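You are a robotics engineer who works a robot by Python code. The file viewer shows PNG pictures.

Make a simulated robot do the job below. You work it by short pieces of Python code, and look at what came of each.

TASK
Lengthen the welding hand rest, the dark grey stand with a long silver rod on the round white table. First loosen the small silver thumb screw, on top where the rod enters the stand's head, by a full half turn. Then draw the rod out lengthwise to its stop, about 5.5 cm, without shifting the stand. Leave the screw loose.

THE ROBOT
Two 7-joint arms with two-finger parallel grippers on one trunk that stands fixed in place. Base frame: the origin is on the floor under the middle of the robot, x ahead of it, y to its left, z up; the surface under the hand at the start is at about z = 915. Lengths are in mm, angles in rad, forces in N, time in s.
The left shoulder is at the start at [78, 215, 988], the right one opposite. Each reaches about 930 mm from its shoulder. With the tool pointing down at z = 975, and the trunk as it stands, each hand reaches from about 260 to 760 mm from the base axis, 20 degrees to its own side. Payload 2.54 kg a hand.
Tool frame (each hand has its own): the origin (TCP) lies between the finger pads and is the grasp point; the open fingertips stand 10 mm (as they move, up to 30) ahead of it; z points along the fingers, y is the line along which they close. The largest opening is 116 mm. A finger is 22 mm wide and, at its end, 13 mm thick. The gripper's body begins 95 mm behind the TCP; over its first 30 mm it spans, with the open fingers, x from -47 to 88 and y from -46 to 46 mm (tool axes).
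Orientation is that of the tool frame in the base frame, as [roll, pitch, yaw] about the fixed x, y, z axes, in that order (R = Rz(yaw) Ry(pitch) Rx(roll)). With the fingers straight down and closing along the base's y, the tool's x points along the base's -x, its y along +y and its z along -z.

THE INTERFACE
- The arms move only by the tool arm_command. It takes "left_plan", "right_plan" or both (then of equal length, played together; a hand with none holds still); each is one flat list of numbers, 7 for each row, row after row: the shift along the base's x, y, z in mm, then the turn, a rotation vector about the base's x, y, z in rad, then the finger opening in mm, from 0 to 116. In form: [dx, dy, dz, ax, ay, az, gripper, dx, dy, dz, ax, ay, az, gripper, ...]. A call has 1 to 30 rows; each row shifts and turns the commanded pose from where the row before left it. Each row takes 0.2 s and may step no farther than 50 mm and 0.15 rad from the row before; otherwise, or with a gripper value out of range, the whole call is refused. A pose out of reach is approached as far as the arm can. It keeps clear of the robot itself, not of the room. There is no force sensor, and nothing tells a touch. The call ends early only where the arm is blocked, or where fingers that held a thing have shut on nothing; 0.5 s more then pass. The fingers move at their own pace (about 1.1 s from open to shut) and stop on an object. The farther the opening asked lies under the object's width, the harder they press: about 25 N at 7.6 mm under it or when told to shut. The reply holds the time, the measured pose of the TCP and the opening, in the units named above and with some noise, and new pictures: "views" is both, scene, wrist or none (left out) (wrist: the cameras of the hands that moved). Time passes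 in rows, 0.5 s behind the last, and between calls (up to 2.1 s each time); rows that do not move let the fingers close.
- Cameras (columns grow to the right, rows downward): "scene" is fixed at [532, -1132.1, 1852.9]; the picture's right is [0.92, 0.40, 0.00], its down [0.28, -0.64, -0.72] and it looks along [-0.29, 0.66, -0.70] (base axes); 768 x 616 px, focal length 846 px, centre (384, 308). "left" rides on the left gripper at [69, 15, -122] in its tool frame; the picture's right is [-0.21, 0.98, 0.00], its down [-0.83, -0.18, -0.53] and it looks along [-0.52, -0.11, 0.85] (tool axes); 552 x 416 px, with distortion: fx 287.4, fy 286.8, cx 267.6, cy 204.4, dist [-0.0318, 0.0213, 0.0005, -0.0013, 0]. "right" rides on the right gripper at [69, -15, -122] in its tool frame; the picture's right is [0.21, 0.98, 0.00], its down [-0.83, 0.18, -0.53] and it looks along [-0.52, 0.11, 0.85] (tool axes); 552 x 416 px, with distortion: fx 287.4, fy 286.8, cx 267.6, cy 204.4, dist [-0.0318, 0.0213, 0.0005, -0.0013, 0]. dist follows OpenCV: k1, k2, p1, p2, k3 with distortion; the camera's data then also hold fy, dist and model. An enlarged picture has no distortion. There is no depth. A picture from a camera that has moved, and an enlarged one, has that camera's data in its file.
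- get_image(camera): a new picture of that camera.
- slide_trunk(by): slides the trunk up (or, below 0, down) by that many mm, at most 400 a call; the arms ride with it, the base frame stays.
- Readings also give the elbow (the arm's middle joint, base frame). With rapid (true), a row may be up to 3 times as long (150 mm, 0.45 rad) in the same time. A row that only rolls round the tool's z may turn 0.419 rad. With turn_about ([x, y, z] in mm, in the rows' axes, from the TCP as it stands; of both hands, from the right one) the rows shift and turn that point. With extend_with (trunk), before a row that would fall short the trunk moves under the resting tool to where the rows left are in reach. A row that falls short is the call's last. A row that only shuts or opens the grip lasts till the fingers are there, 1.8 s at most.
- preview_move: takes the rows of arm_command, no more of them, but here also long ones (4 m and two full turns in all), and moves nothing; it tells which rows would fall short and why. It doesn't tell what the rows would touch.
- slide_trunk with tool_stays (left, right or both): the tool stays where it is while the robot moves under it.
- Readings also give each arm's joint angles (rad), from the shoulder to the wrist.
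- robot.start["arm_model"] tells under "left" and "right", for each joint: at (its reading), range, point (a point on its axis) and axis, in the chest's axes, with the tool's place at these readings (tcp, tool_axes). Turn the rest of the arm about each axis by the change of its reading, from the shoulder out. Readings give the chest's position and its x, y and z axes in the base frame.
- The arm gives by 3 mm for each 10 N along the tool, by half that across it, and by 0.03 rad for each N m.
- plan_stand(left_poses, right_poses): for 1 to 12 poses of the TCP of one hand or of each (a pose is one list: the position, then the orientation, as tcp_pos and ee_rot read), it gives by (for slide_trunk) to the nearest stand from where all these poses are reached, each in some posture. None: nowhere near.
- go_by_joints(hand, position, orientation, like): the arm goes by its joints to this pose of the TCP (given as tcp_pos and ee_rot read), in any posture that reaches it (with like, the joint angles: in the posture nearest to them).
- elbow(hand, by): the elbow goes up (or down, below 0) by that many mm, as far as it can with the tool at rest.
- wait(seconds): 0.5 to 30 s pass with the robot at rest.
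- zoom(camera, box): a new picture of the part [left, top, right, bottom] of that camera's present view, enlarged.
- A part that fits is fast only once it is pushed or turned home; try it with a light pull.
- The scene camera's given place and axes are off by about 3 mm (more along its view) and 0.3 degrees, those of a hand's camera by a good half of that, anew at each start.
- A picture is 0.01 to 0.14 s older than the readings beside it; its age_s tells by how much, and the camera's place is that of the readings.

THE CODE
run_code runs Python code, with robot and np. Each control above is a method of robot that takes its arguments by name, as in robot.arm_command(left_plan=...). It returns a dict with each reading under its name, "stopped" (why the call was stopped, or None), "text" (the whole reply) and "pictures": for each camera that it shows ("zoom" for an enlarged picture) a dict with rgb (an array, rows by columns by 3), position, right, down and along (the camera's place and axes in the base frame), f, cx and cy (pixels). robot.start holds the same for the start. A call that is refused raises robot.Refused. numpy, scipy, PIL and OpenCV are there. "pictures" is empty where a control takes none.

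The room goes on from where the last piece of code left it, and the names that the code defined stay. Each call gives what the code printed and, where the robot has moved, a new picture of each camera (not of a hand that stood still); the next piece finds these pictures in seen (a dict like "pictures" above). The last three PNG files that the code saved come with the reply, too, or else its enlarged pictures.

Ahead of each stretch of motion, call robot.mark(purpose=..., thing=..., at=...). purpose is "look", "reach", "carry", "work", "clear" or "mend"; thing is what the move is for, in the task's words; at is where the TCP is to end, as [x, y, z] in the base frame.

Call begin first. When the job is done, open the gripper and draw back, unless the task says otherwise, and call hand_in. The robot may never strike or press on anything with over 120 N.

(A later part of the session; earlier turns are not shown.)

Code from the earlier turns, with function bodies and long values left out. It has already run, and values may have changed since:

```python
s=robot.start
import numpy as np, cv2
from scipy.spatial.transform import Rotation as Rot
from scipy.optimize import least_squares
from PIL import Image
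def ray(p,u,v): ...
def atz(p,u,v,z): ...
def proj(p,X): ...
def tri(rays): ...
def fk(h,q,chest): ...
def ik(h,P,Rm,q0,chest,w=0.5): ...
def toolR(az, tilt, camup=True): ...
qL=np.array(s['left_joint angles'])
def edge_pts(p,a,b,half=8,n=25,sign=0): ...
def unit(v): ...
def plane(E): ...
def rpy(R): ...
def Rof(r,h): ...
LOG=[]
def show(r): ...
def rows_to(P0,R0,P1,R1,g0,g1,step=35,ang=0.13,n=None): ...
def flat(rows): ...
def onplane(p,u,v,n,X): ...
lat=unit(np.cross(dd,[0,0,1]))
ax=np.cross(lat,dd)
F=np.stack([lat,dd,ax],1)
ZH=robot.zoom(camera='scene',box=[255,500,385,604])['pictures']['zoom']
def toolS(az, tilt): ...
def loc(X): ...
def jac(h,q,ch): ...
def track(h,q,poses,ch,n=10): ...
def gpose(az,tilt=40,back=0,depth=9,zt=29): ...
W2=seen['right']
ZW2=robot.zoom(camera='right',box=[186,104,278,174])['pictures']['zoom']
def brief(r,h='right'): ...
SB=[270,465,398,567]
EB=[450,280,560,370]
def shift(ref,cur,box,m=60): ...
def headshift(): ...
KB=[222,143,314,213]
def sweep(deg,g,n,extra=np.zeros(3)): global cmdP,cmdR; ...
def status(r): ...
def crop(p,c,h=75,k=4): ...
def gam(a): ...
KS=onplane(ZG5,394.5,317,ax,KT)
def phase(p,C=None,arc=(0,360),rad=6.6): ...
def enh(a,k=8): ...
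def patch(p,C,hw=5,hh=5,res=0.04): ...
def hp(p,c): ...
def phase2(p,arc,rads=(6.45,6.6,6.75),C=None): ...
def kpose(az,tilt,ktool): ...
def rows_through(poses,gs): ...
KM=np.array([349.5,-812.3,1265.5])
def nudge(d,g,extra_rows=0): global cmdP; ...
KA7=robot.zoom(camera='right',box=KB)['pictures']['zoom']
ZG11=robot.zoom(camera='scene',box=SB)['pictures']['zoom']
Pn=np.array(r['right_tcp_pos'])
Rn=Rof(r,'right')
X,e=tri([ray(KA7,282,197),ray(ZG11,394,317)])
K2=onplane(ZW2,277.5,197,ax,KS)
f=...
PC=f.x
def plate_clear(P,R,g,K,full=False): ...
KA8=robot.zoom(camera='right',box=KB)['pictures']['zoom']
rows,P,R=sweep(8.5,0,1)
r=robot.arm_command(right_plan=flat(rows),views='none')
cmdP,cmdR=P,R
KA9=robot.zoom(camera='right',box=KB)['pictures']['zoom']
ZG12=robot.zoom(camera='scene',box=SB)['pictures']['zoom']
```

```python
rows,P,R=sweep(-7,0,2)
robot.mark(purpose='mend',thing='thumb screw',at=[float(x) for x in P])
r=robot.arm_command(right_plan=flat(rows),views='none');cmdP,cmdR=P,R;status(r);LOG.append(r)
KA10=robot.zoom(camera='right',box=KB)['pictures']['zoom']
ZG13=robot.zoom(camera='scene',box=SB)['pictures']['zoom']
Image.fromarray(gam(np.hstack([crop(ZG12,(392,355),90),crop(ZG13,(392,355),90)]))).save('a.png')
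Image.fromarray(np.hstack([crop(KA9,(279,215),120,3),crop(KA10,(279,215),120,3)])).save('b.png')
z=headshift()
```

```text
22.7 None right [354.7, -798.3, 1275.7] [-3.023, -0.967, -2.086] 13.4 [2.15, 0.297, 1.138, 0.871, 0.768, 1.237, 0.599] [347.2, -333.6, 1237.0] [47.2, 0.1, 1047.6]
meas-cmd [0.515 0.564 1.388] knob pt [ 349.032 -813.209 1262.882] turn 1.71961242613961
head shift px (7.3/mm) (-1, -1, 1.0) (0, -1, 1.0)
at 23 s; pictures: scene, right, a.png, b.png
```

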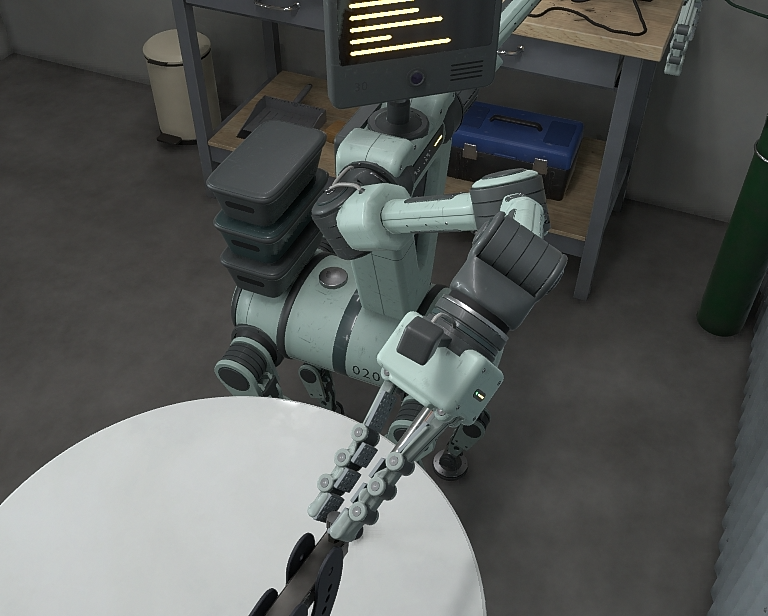

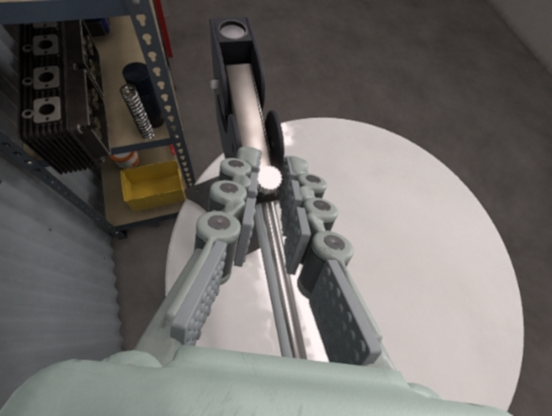

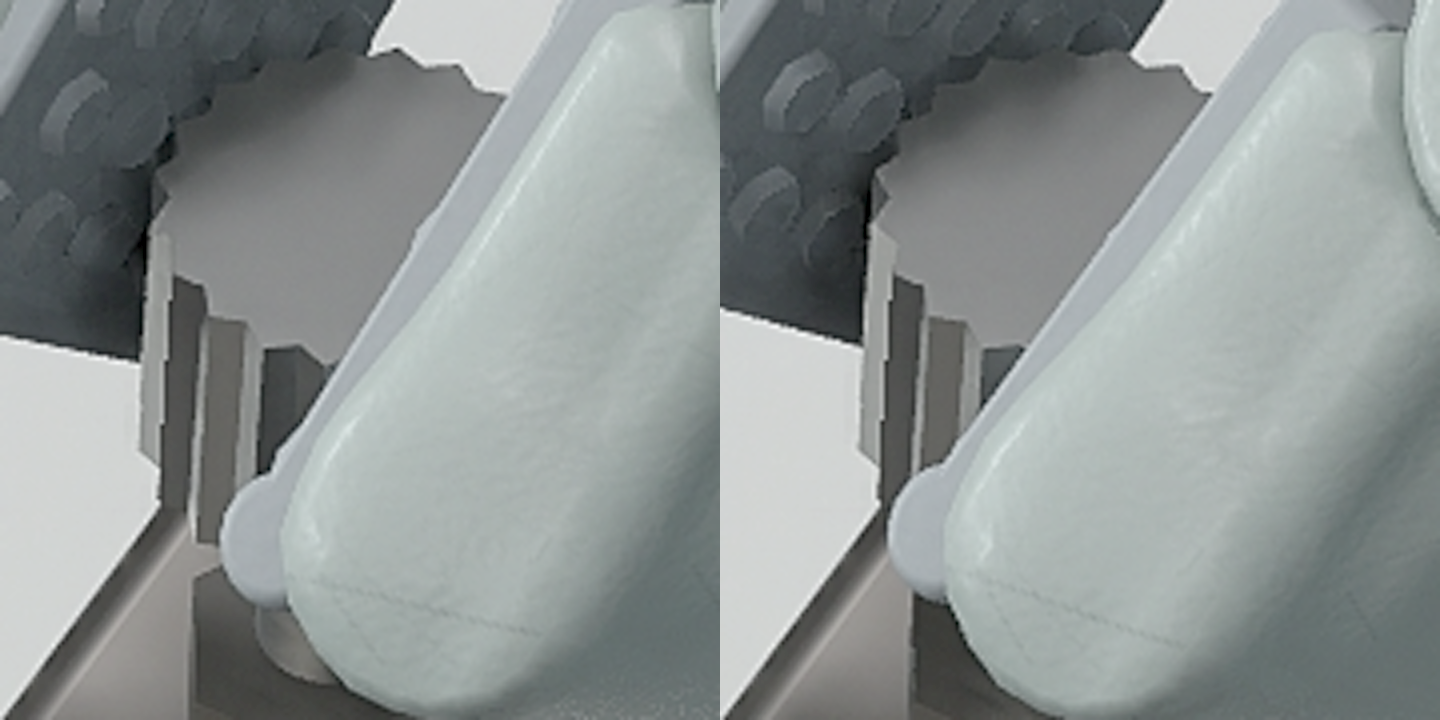

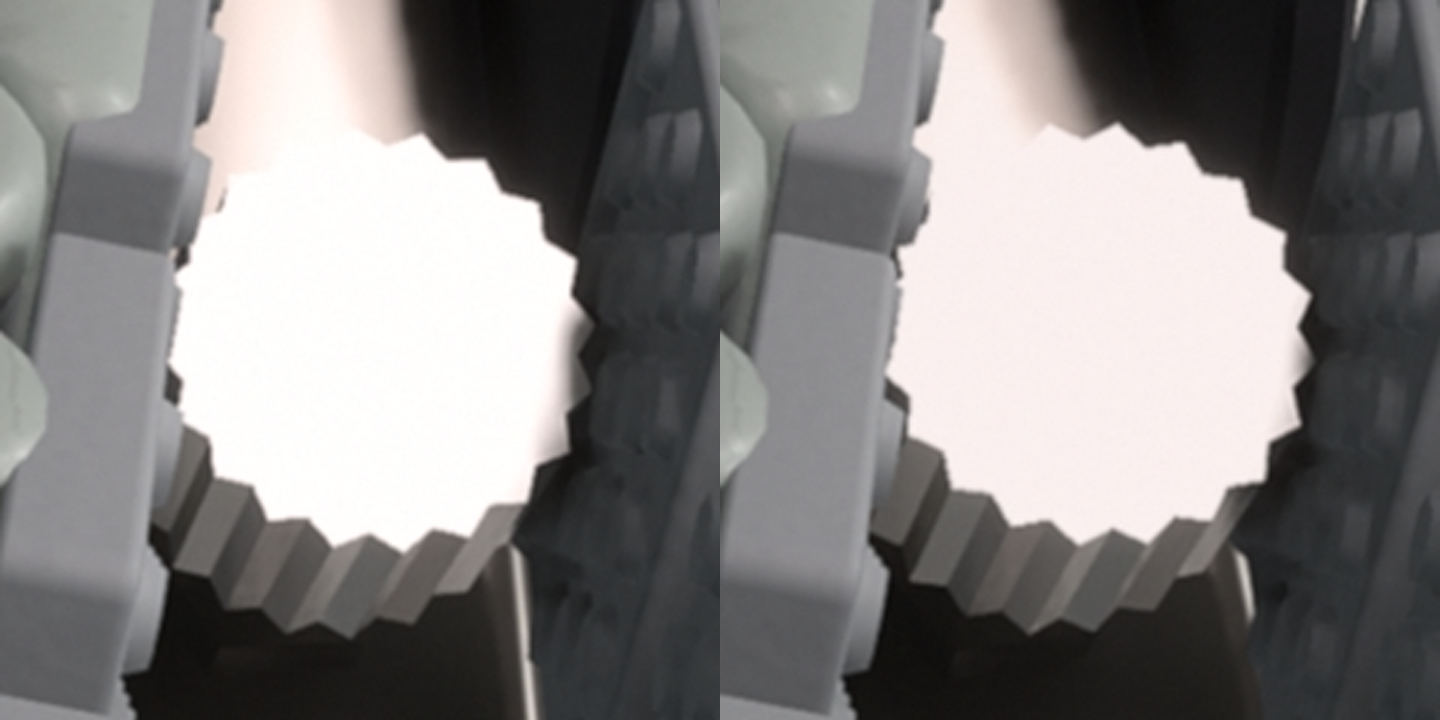

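```python
rows,P,R=sweep(24,0,1)
robot.mark(purpose='work',thing='thumb screw',at=[float(x) for x in P])
r=robot.arm_command(right_plan=flat(rows),views='none',rapid=True);cmdP,cmdR=P,R;status(r);LOG.append(r)
KA11=robot.zoom(camera='right',box=KB)['pictures']['zoom']
ZG14=robot.zoom(camera='scene',box=SB)['pictures']['zoom']
Image.fromarray(gam(np.hstack([crop(ZG13,(392,355),90),crop(ZG14,(392,355),90)]))).save('a.png')
Image.fromarray(np.hstack([crop(KA10,(279,215),120,3),crop(KA11,(279,215),120,3)])).save('b.png')
z=headshift()
```

```text
23.3 None right [347.6, -798.8, 1274.7] [3.124, -0.976, -1.565] 13.0 [2.328, 0.15, 1.342, 1.176, 0.827, 0.922, 0.051] [324.2, -287.7, 1286.9] [47.1, 0.0, 1047.4]
meas-cmd [-1.185 -1.107  0.539] knob pt [ 347.334 -814.799 1261.946] turn 25.531304858125836
head shift px (7.3/mm) (-5, -10, 0.996) (0, -6, 0.996)
at 23 s; pictures: scene, right, a.png, b.png
```

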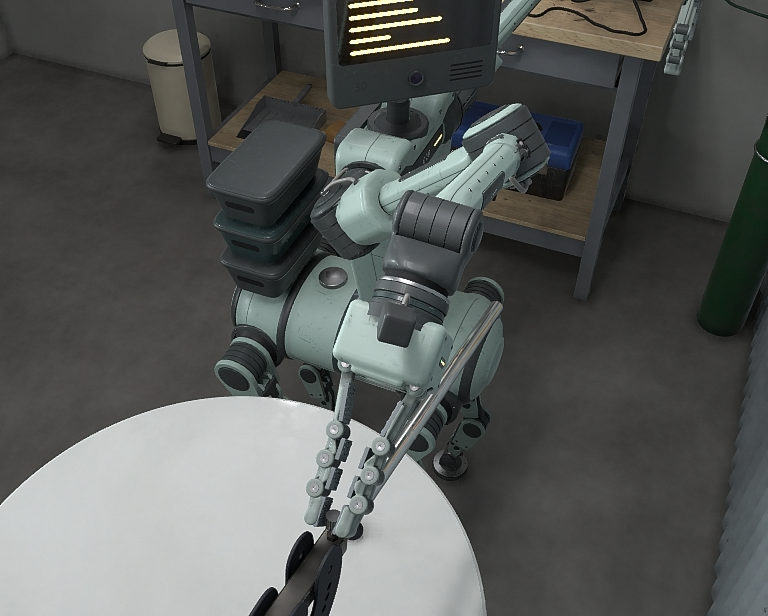

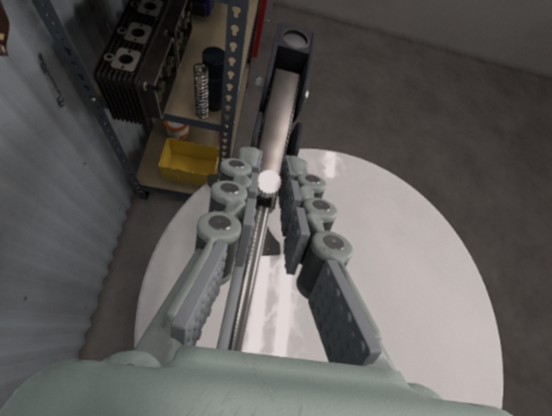

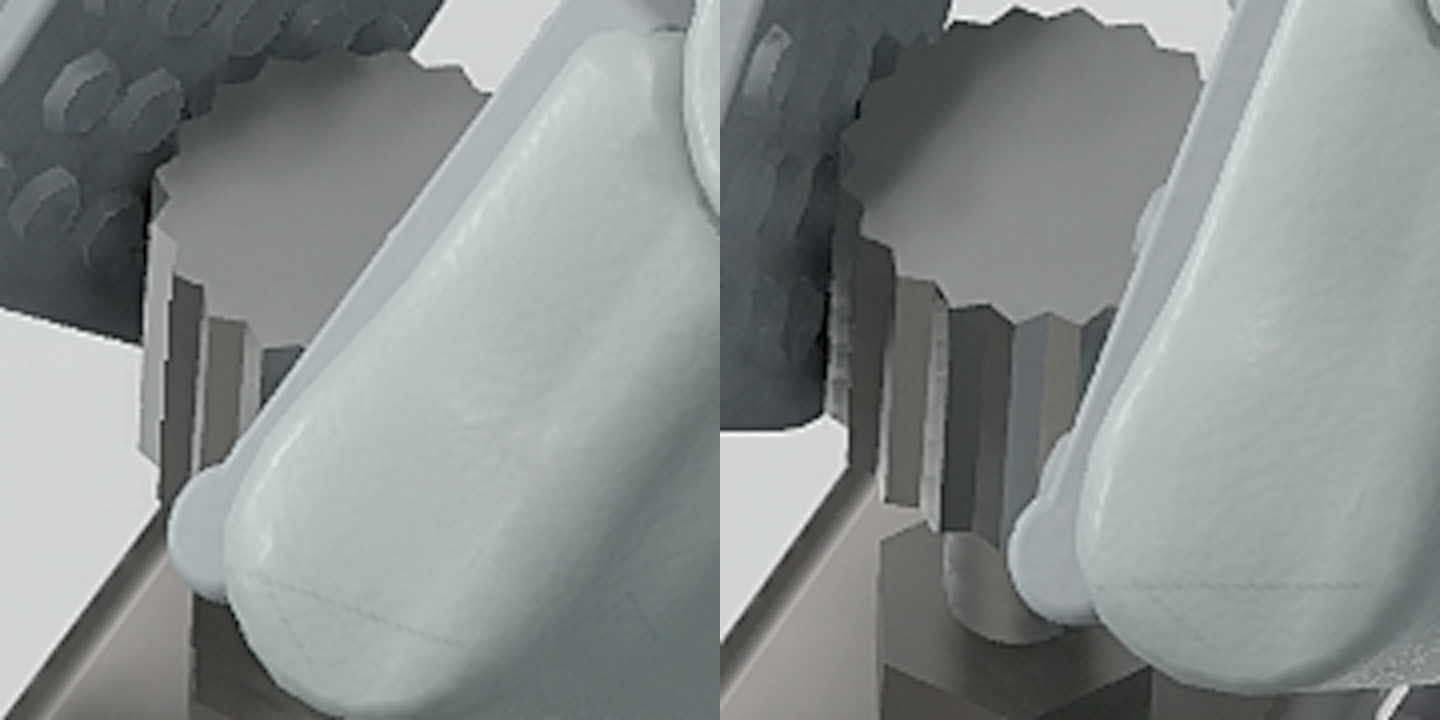

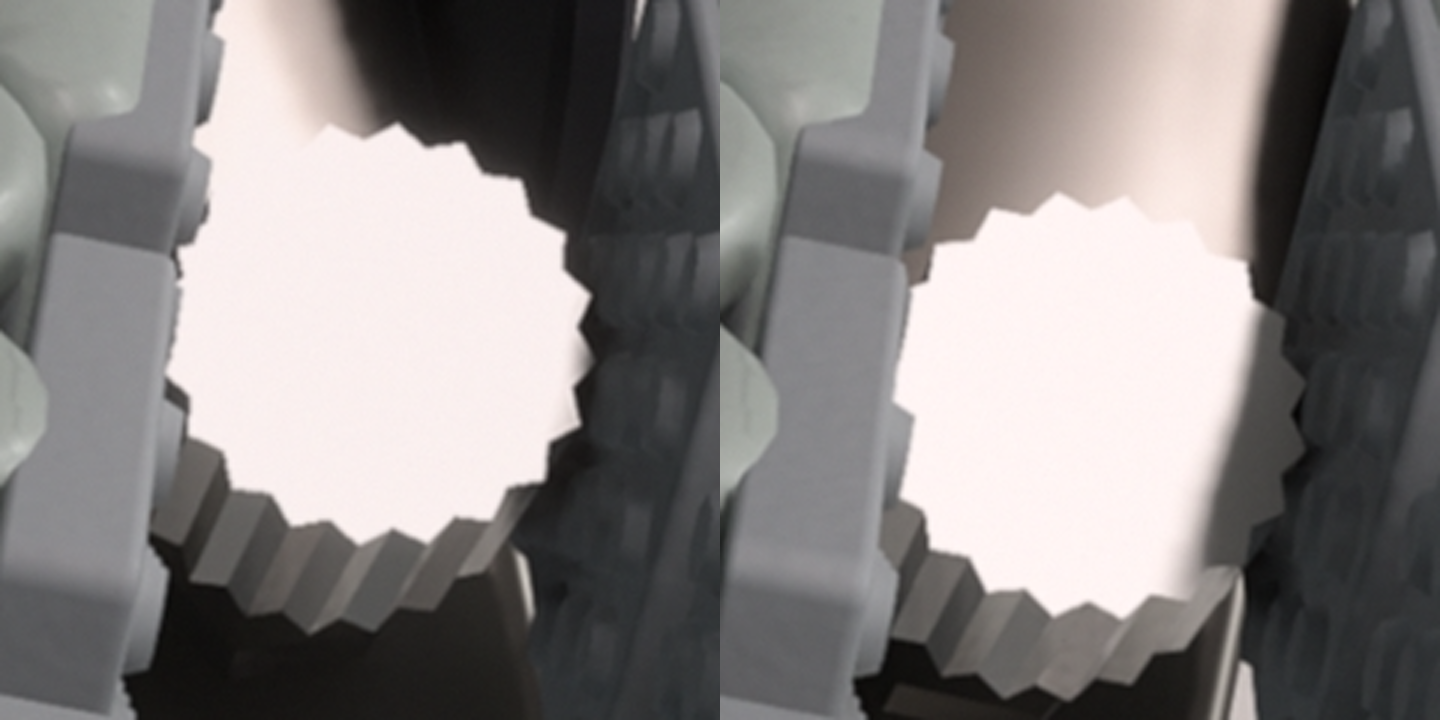

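```python
def endpos():
    z=robot.zoom(camera='scene',box=EB)['pictures']['zoom'];return z
def pinpos(ref,cur,box):return shift(ref,cur,box,40)
robot.mark(purpose='mend',thing='thumb screw',at=[float(x) for x in cmdP+4*ax])
Ea=endpos()
r=nudge(4*ax,0.);status(r);print(r['chest axes'])
ZG15=robot.zoom(camera='scene',box=SB)['pictures']['zoom']
Eb=endpos();z=headshift()
Image.fromarray(np.hstack([ZG14['rgb'],ZG15['rgb']])).save('a.png')
Image.fromarray(np.hstack([Ea['rgb'],Eb['rgb']])).save('b.png')
```

```text
23.8 None right [347.7, -798.9, 1274.8] [3.119, -0.971, -1.564] 13.0 [2.328, 0.154, 1.34, 1.168, 0.824, 0.932, 0.054] [323.5, -284.8, 1286.8] [46.9, -0.3, 1047.3]
meas-cmd [-1.135 -1.943 -3.292] knob pt [ 347.347 -814.834 1261.967] turn 25.388038578928004
[[1.0, 0.0, 0.0002], [0.0, 1.0, 0.0002], [-0.0002, -0.0002, 1.0]]
head shift px (7.3/mm) (-5, -10, 0.996) (0, -6, 0.996)
at 24 s; pictures: scene, a.png, b.png
```

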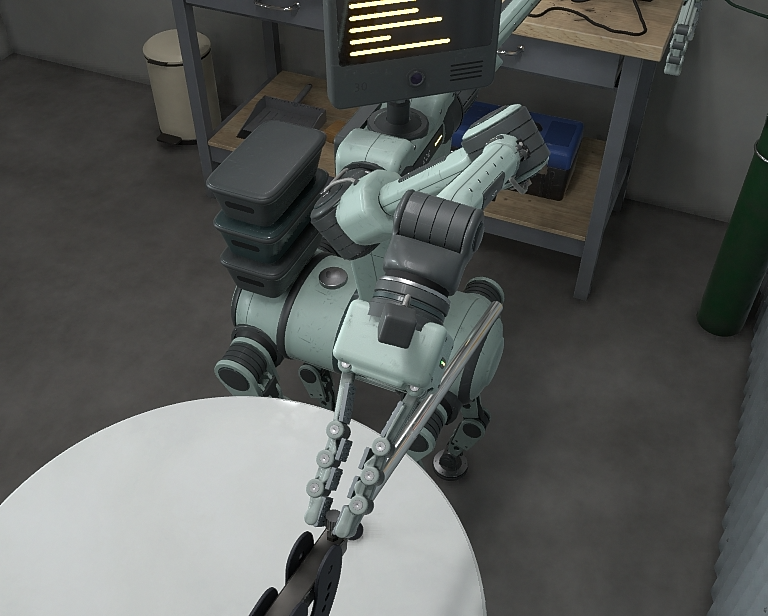

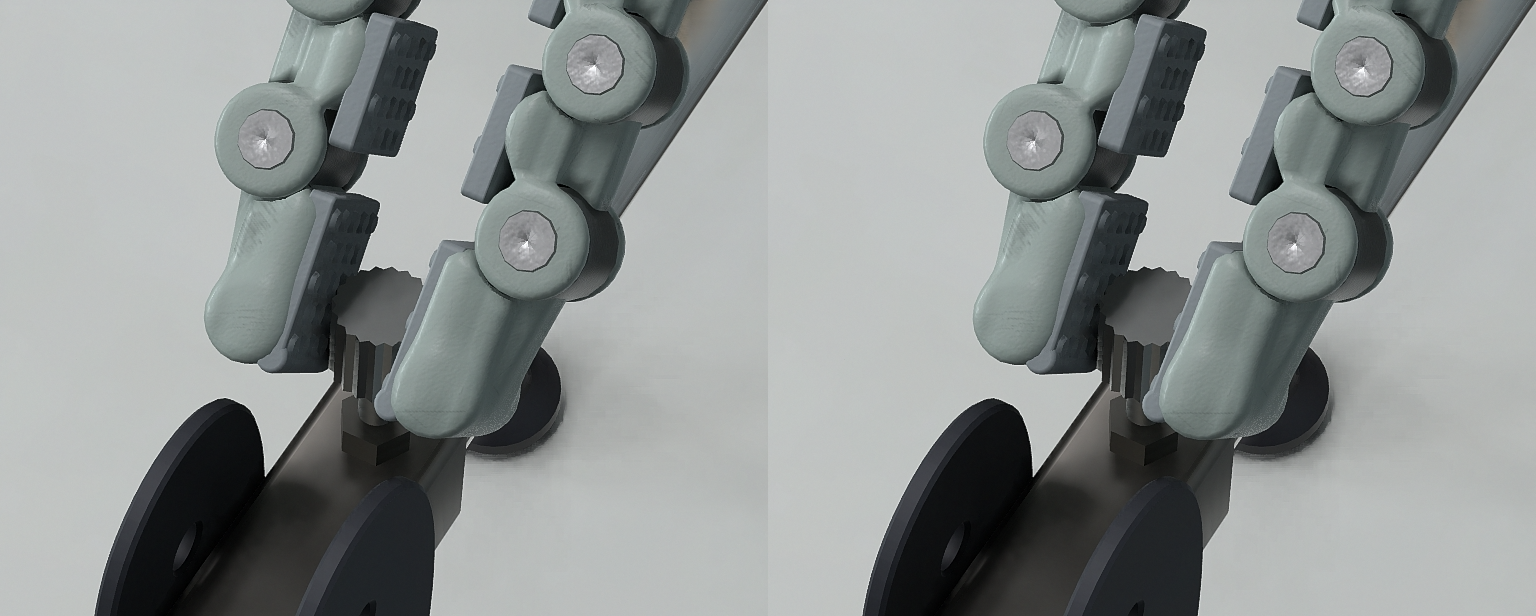

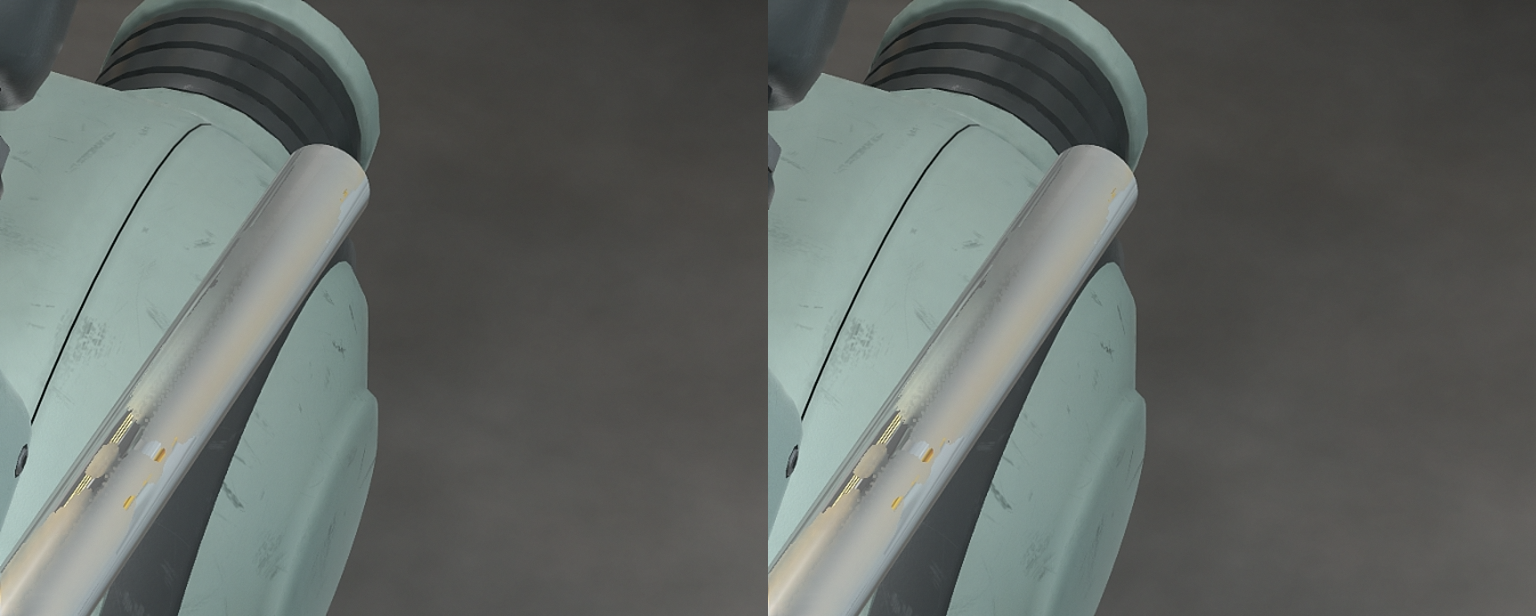

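```python
r=nudge(4*ax,0.);status(r);print(r['chest axes'])
ZG16=robot.zoom(camera='scene',box=SB)['pictures']['zoom']
Ec=endpos();z=headshift()
print(shift(ZG15,ZG16,(480,190,580,300)),shift(ZG15,ZG16,(220,90,320,190)),shift(ZG15,ZG16,(130,390,280,600)))
Image.fromarray(np.hstack([ZG15['rgb'],ZG16['rgb']])).save('a.png')
Image.fromarray(np.hstack([Eb['rgb'],Ec['rgb']])).save('b.png')
```

```text
24.3 None right [347.7, -799.1, 1275.0] [3.118, -0.961, -1.562] 13.0 [2.332, 0.157, 1.337, 1.157, 0.82, 0.948, 0.058] [323.5, -288.6, 1290.0] [49.3, -1.3, 1046.8]
meas-cmd [-1.184 -2.878 -7.024] knob pt [ 347.358 -814.906 1262.009] turn 25.467506555887
[[1.0, 0.0, -0.0003], [0.0, 1.0, 0.0012], [0.0003, -0.0012, 1.0]]
head shift px (7.3/mm) (-5, -10, 0.997) (0, -6, 0.996)
(-1, 1, 0.991) (0, 1, 0.995) (0, 0, 1.0)
at 24 s; pictures: scene, a.png, b.png
```

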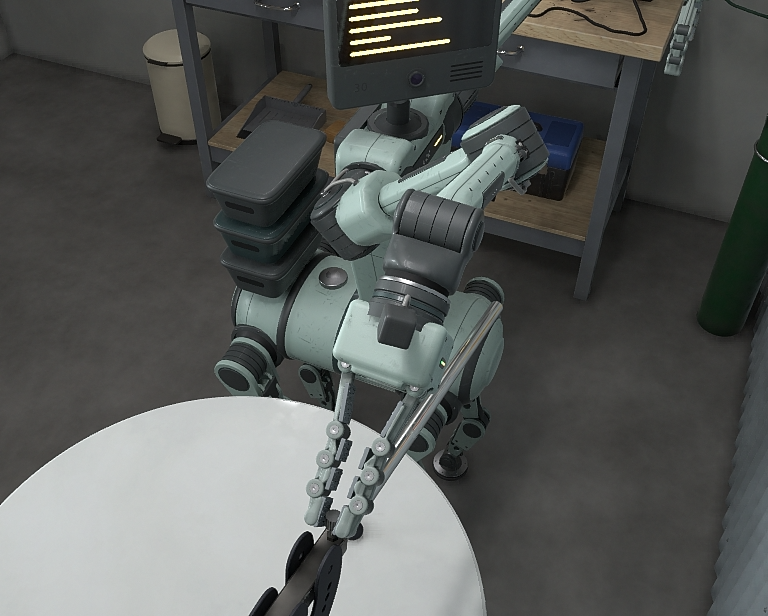

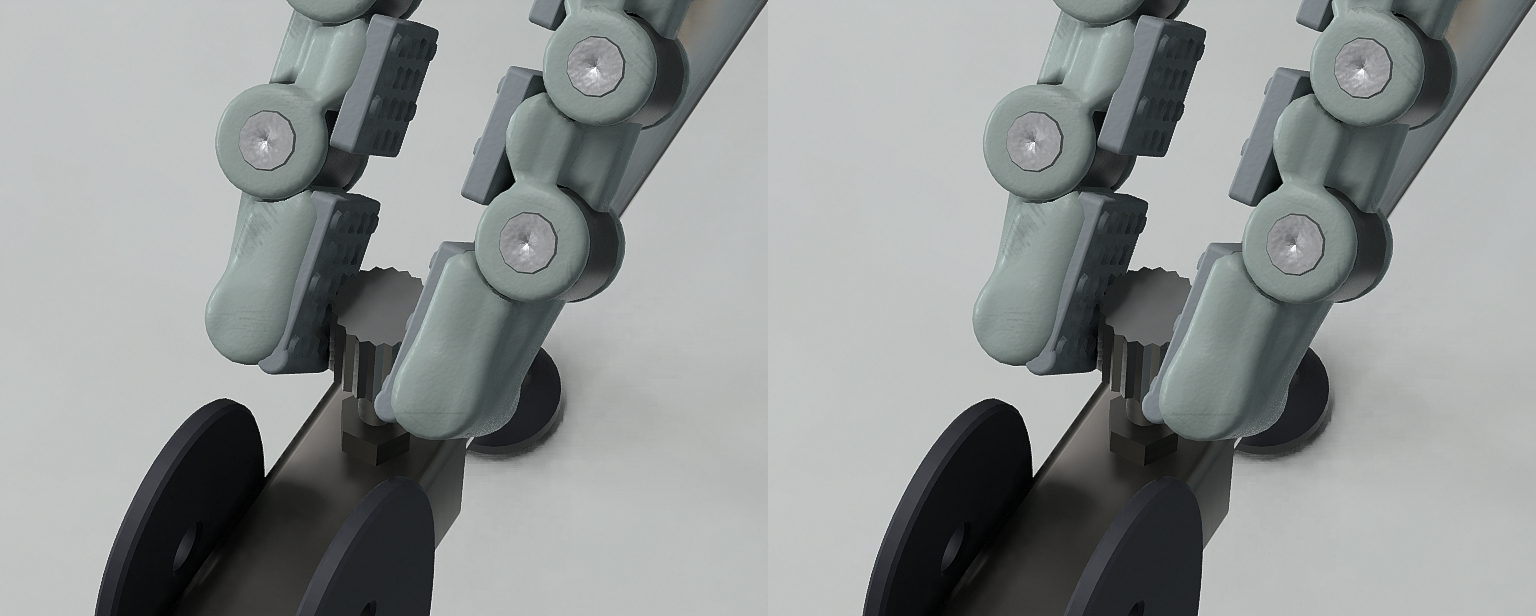

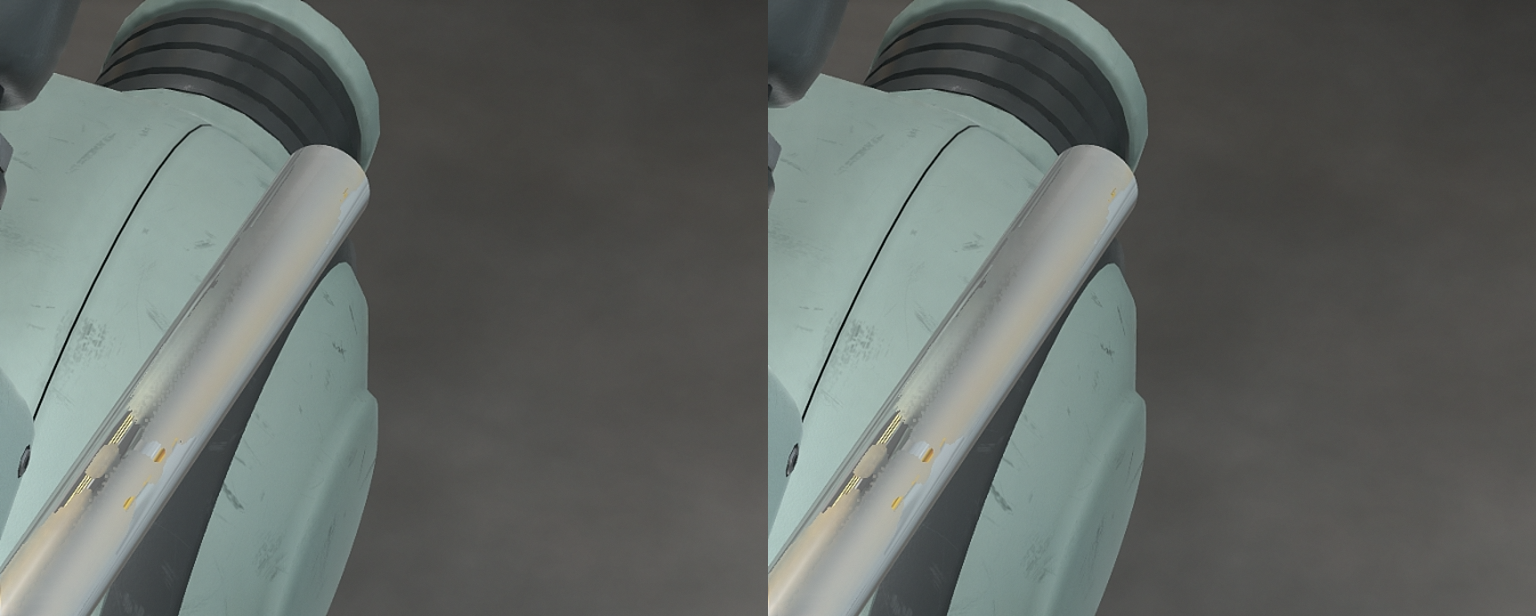

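```python
qa=np.array([2.328, 0.15, 1.342, 1.176, 0.827, 0.922, 0.051]);qb=np.array(r['right_joint angles']);ch=np.array([48.2,0,1047.1])
p,R,J=jac('right',qa,ch)
qf=track('right',qa,[(p+8*ax,R)],ch)[0]
print('free',qf-qa,'\nactual',qb-qa,'\ndefl',qb-qf)
lever=R@np.array([-4,0,20])/1000
tau=J.T@np.r_[-ax,np.cross(lever,-ax)];print('tau per N',tau)
print('tcp part',(J[:3]*(qb-qf)).T*1000)
for h,q in (('left',qL),('right',np.array(s['right_joint angles'])),('right',qa)):
    p,R,J=jac(h,q,ch)
    for k in ([1,1,1,1,1,1,1],[1,1,1,1,3,3,3],[1,1,2,2,6,6,6]):
        C=J@np.diag(k)@J.T/1000
        print(h,k,'mm/N',np.diag(C)[:3]*1000,'rad/Nm',np.diag(C)[3:],'ax',C[:3,:3]@ax*1000)
```

```text
free [ 0.008  0.003 -0.009 -0.022 -0.007  0.019  0.007] 
actual [ 0.004  0.007 -0.005 -0.019 -0.007  0.026  0.007] 
defl [-0.004  0.004  0.004  0.003  0.     0.007 -0.   ]
tau per N [-0.263  0.472  0.372  0.333  0.007  0.178 -0.   ]
tcp part [[ 0.837 -0.    -0.99 ]
 [-1.564 -1.304 -1.478]
 [ 1.603  0.086 -1.678]
 [-1.269 -0.038 -1.107]
 [ 0.027  0.001 -0.001]
 [-0.084  0.875 -1.295]
 [-0.     0.    -0.   ]]
left [1, 1, 1, 1, 1, 1, 1] mm/N [0.109 0.214 0.246] rad/Nm [0.002 0.002 0.002] ax [-0.047  0.015  0.236]
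left [1, 1, 1, 1, 3, 3, 3] mm/N [0.21  0.315 0.246] rad/Nm [0.004 0.004 0.005] ax [-0.048  0.033  0.236]
left [1, 1, 2, 2, 6, 6, 6] mm/N [0.394 0.51  0.341] rad/Nm [0.007 0.007 0.009] ax [-0.035  0.044  0.325]
right [1, 1, 1, 1, 1, 1, 1] mm/N [0.159 0.1   0.137] rad/Nm [0.002 0.002 0.003] ax [0.018 0.027 0.137]
right [1, 1, 1, 1, 3, 3, 3] mm/N [0.258 0.204 0.137] rad/Nm [0.004 0.004 0.005] ax [0.021 0.046 0.137]
right [1, 1, 2, 2, 6, 6, 6] mm/N [0.443 0.382 0.235] rad/Nm [0.008 0.007 0.009] ax [0.007 0.06  0.229]
right [1, 1, 1, 1, 1, 1, 1] mm/N [0.537 0.143 0.52 ] rad/Nm [0.002 0.003 0.002] ax [0.127 0.139 0.533]
right [1, 1, 1, 1, 3, 3, 3] mm/N [0.607 0.177 0.596] rad/Nm [0.004 0.006 0.003] ax [0.129 0.095 0.598]
right [1, 1, 2, 2, 6, 6, 6] mm/N [0.982 0.23  0.959] rad/Nm [0.008 0.011 0.005] ax [0.12  0.025 0.94 ]
at 24 s; pictures: none, as the robot has not moved
```

```python
tot=8
for i in range(3):
    r=nudge(4*ax,0.);tot+=4;status(r);print(r['chest axes'])
    Z=robot.zoom(camera='scene',box=SB)['pictures']['zoom']
    a,b=shift(ZG16,Z,(380,330,500,440)),shift(ZG16,Z,(130,390,280,600));print(tot,'finger',a,'plate',b)
    if max(abs(a[0]),abs(a[1]),abs(b[0]),abs(b[1]))>=2:break
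Ed=endpos()
Image.fromarray(np.hstack([ZG16['rgb'],Z['rgb']])).save('a.png')
Image.fromarray(np.hstack([Ec['rgb'],Ed['rgb']])).save('b.png')
```

```text
24.9 None right [349.8, -800.8, 1280.3] [3.119, -0.96, -1.561] 13.0 [2.337, 0.164, 1.333, 1.14, 0.819, 0.958, 0.061] [321.8, -293.2, 1285.5] [49.6, -1.8, 1046.8]
meas-cmd [ 0.866 -5.314 -5.655] knob pt [ 349.494 -816.593 1267.292] turn 25.56493153291137
[[1.0, 0.0, -0.0007], [0.0, 1.0, 0.0019], [0.0007, -0.0019, 1.0]]
12 finger (1, 5, 0.996) plate (1, 8, 0.994)
at 25 s; pictures: scene, right, a.png, b.png
```

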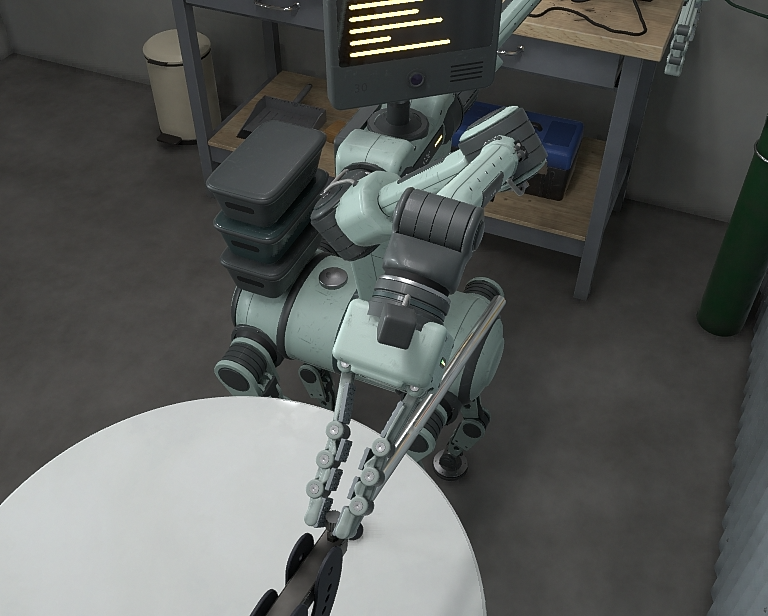

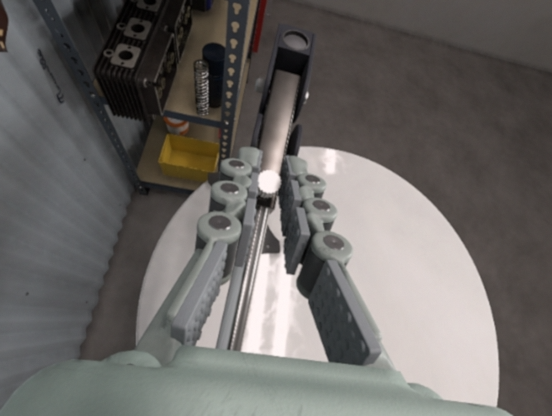

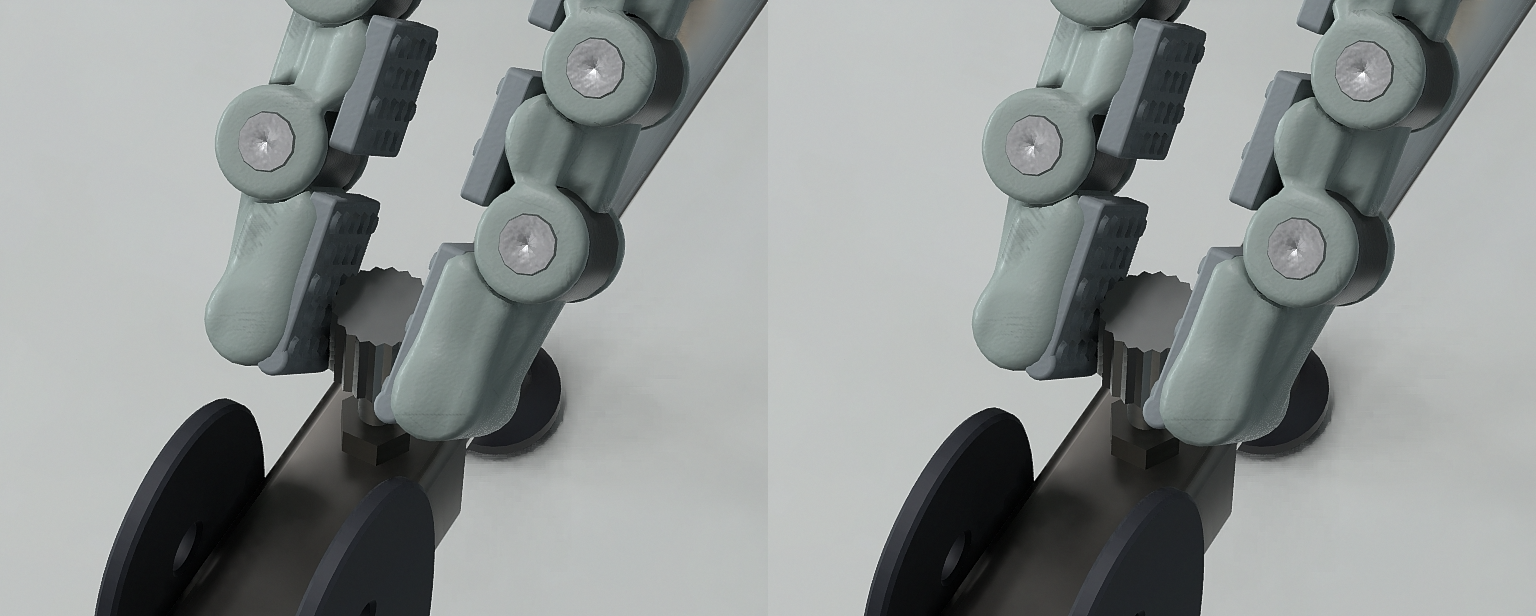

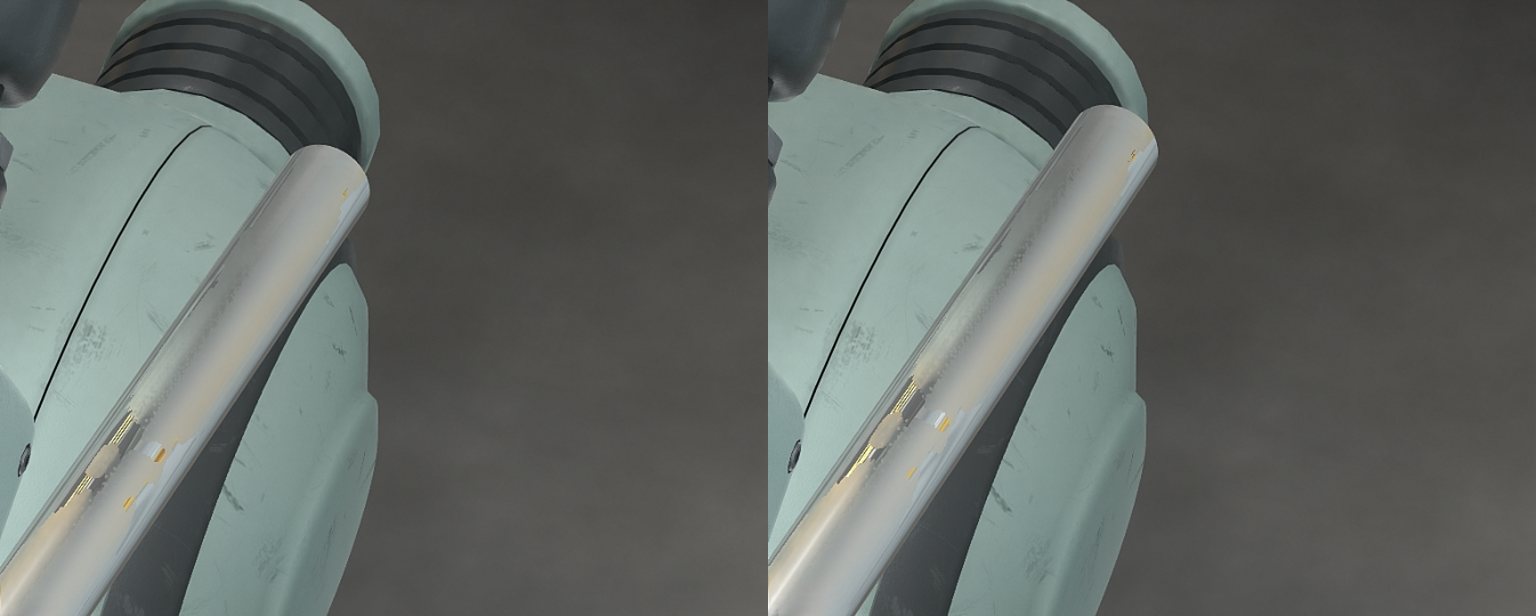

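```python
robot.mark(purpose='mend',thing='welding hand rest',at=[float(x) for x in cmdP-12*ax])
r=robot.arm_command(right_plan=flat([np.r_[-3*ax,0,0,0,0.]]*4),views='none');cmdP=cmdP-12*ax;status(r);print(r['chest axes'])
z=headshift();Ee=endpos()
Image.fromarray(np.hstack([Ec['rgb'],Ee['rgb']])).save('b.png')
for r_,az in zip(LOG[2:],(-22,-22,-22,13,40,46,53,-22,-13.5,-20.5,3.5)):
    Rc=toolS(az,45);print(r_['time'],az,Rot.from_matrix(Rc.T@Rof(r_,'right')).as_rotvec()*1000)
```

```text
26.0 None right [350.6, -797.5, 1278.2] [3.122, -0.983, -1.561] 13.0 [2.327, 0.15, 1.34, 1.175, 0.831, 0.92, 0.049] [325.1, -288.5, 1289.2] [47.2, 0.1, 1047.0]
meas-cmd [1.815 0.193 4.039] knob pt [ 350.358 -813.589 1265.558] turn 25.670123660738447
[[1.0, 0.0, 0.0002], [0.0, 1.0, -0.0005], [-0.0002, 0.0005, 1.0]]
head shift px (7.3/mm) (1, -9, 0.997) (6, -7, 0.996)
7.6 -22 [ 0.597  3.588 -2.333]
8.6 -22 [-4.222  1.673 -1.523]
9.3 -22 [-4.222  1.673 -1.523]
11.3 13 [1.321 6.963 2.526]
13.0 40 [ 3.072 -0.434  3.668]
14.3 46 [1.834 3.462 0.347]
15.6 53 [ 2.493 -1.206  4.149]
19.8 -22 [-0.935  1.162  2.606]
22.0 -13.5 [-1.812  6.764  2.129]
22.7 -20.5 [ 3.481 10.861  0.794]
23.3 3.5 [-0.152  5.632  1.79 ]
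at 26 s; pictures: scene, b.png
```

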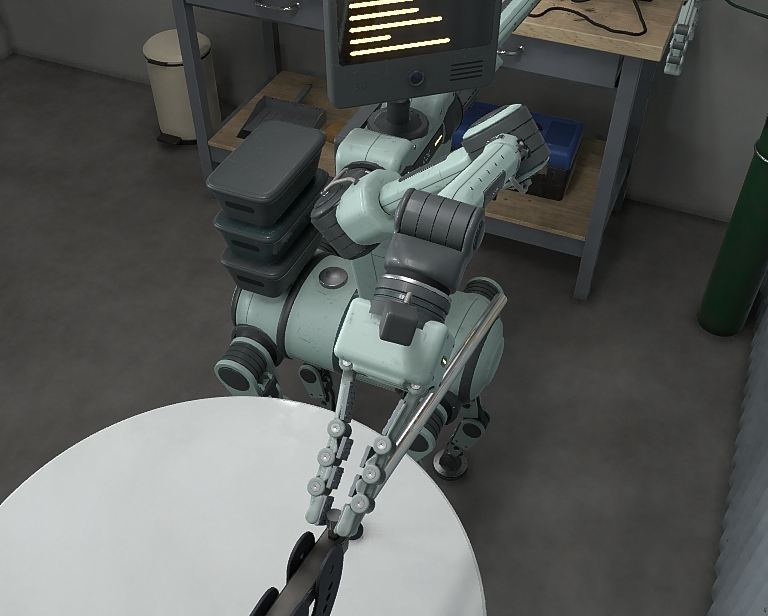

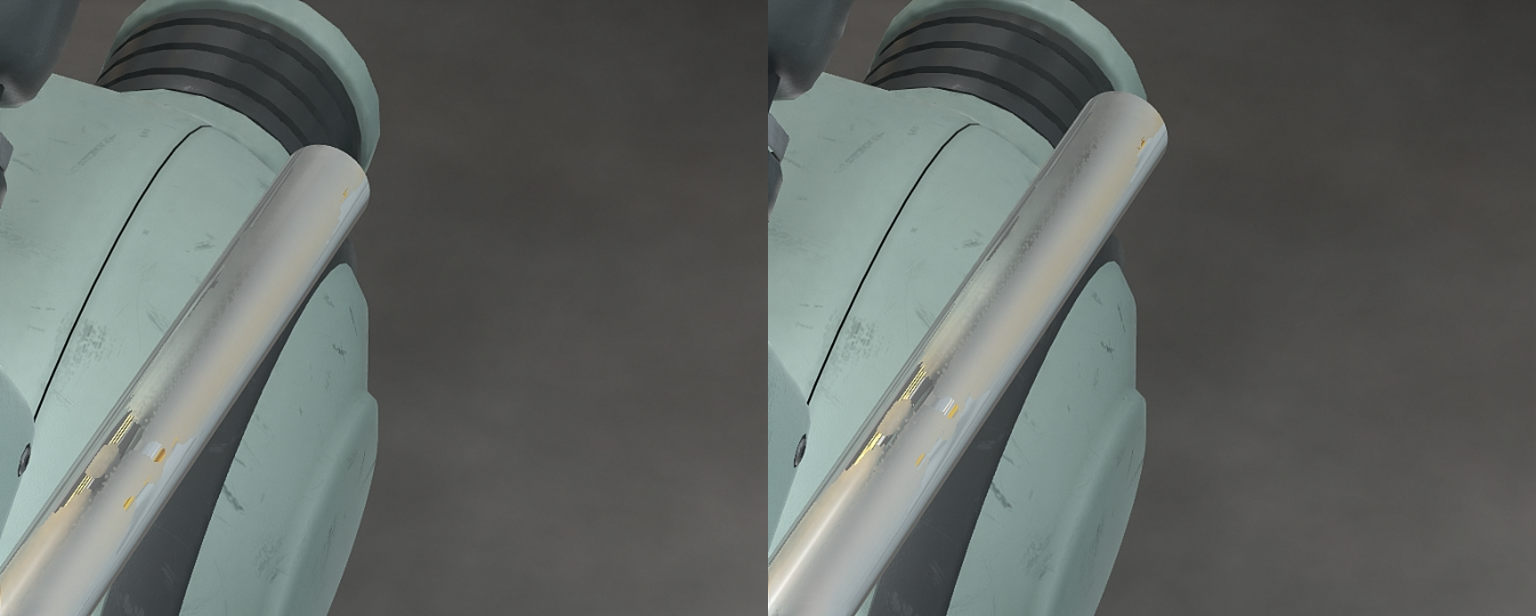

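```python
ZB=robot.zoom(camera='right',box=[200,185,330,283])['pictures']['zoom']
ZB2=robot.zoom(camera='right',box=[190,15,400,173])['pictures']['zoom']
import json
def loadpic(n):
    j=json.load(open(f'pics/{n}.json'));p={k:(np.array(v) if isinstance(v,list) else v) for k,v in j.items()};p['rgb']=np.array(Image.open(f'pics/{n}.png').convert('RGB'));return p
for uv in [(206,237),(267,218)]:print('before',atz(W2,*uv,915))
im=ZB['rgb'].copy()
a,b=proj(ZB,np.array([atz(W2,206,237,915),atz(W2,267,218,915)]))
cv2.line(im,tuple(int(k) for k in a),tuple(int(k) for k in b),(255,0,0),1)
Image.fromarray(np.hstack([im,ZB2['rgb']])).save('a.png')
```

```text
before [ 386.091 -837.715  915.   ]
before [ 264.923 -864.178  915.   ]
at 26 s; pictures: a.png
```

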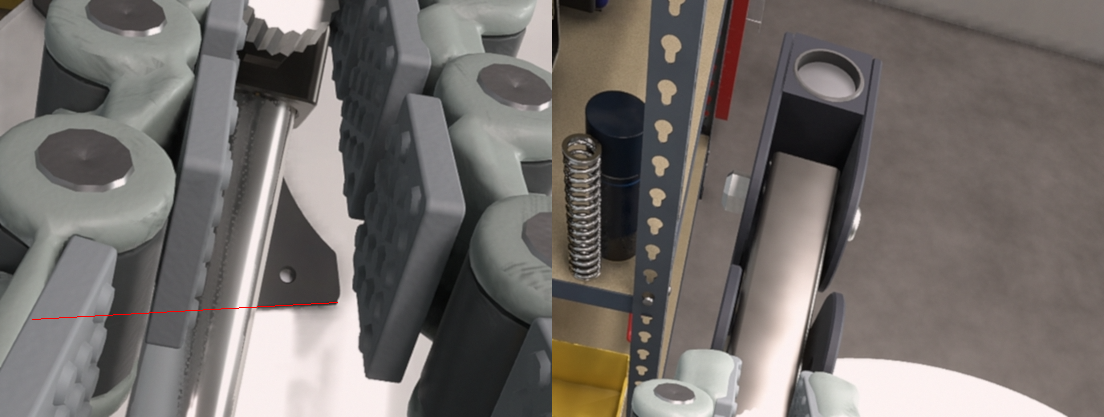

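```python
import time
KA12=robot.zoom(camera='right',box=KB)['pictures']['zoom']
ZG17=robot.zoom(camera='scene',box=SB)['pictures']['zoom']
```

```text
at 26 s; pictures: 112_zoom.png, 113_zoom.png
```

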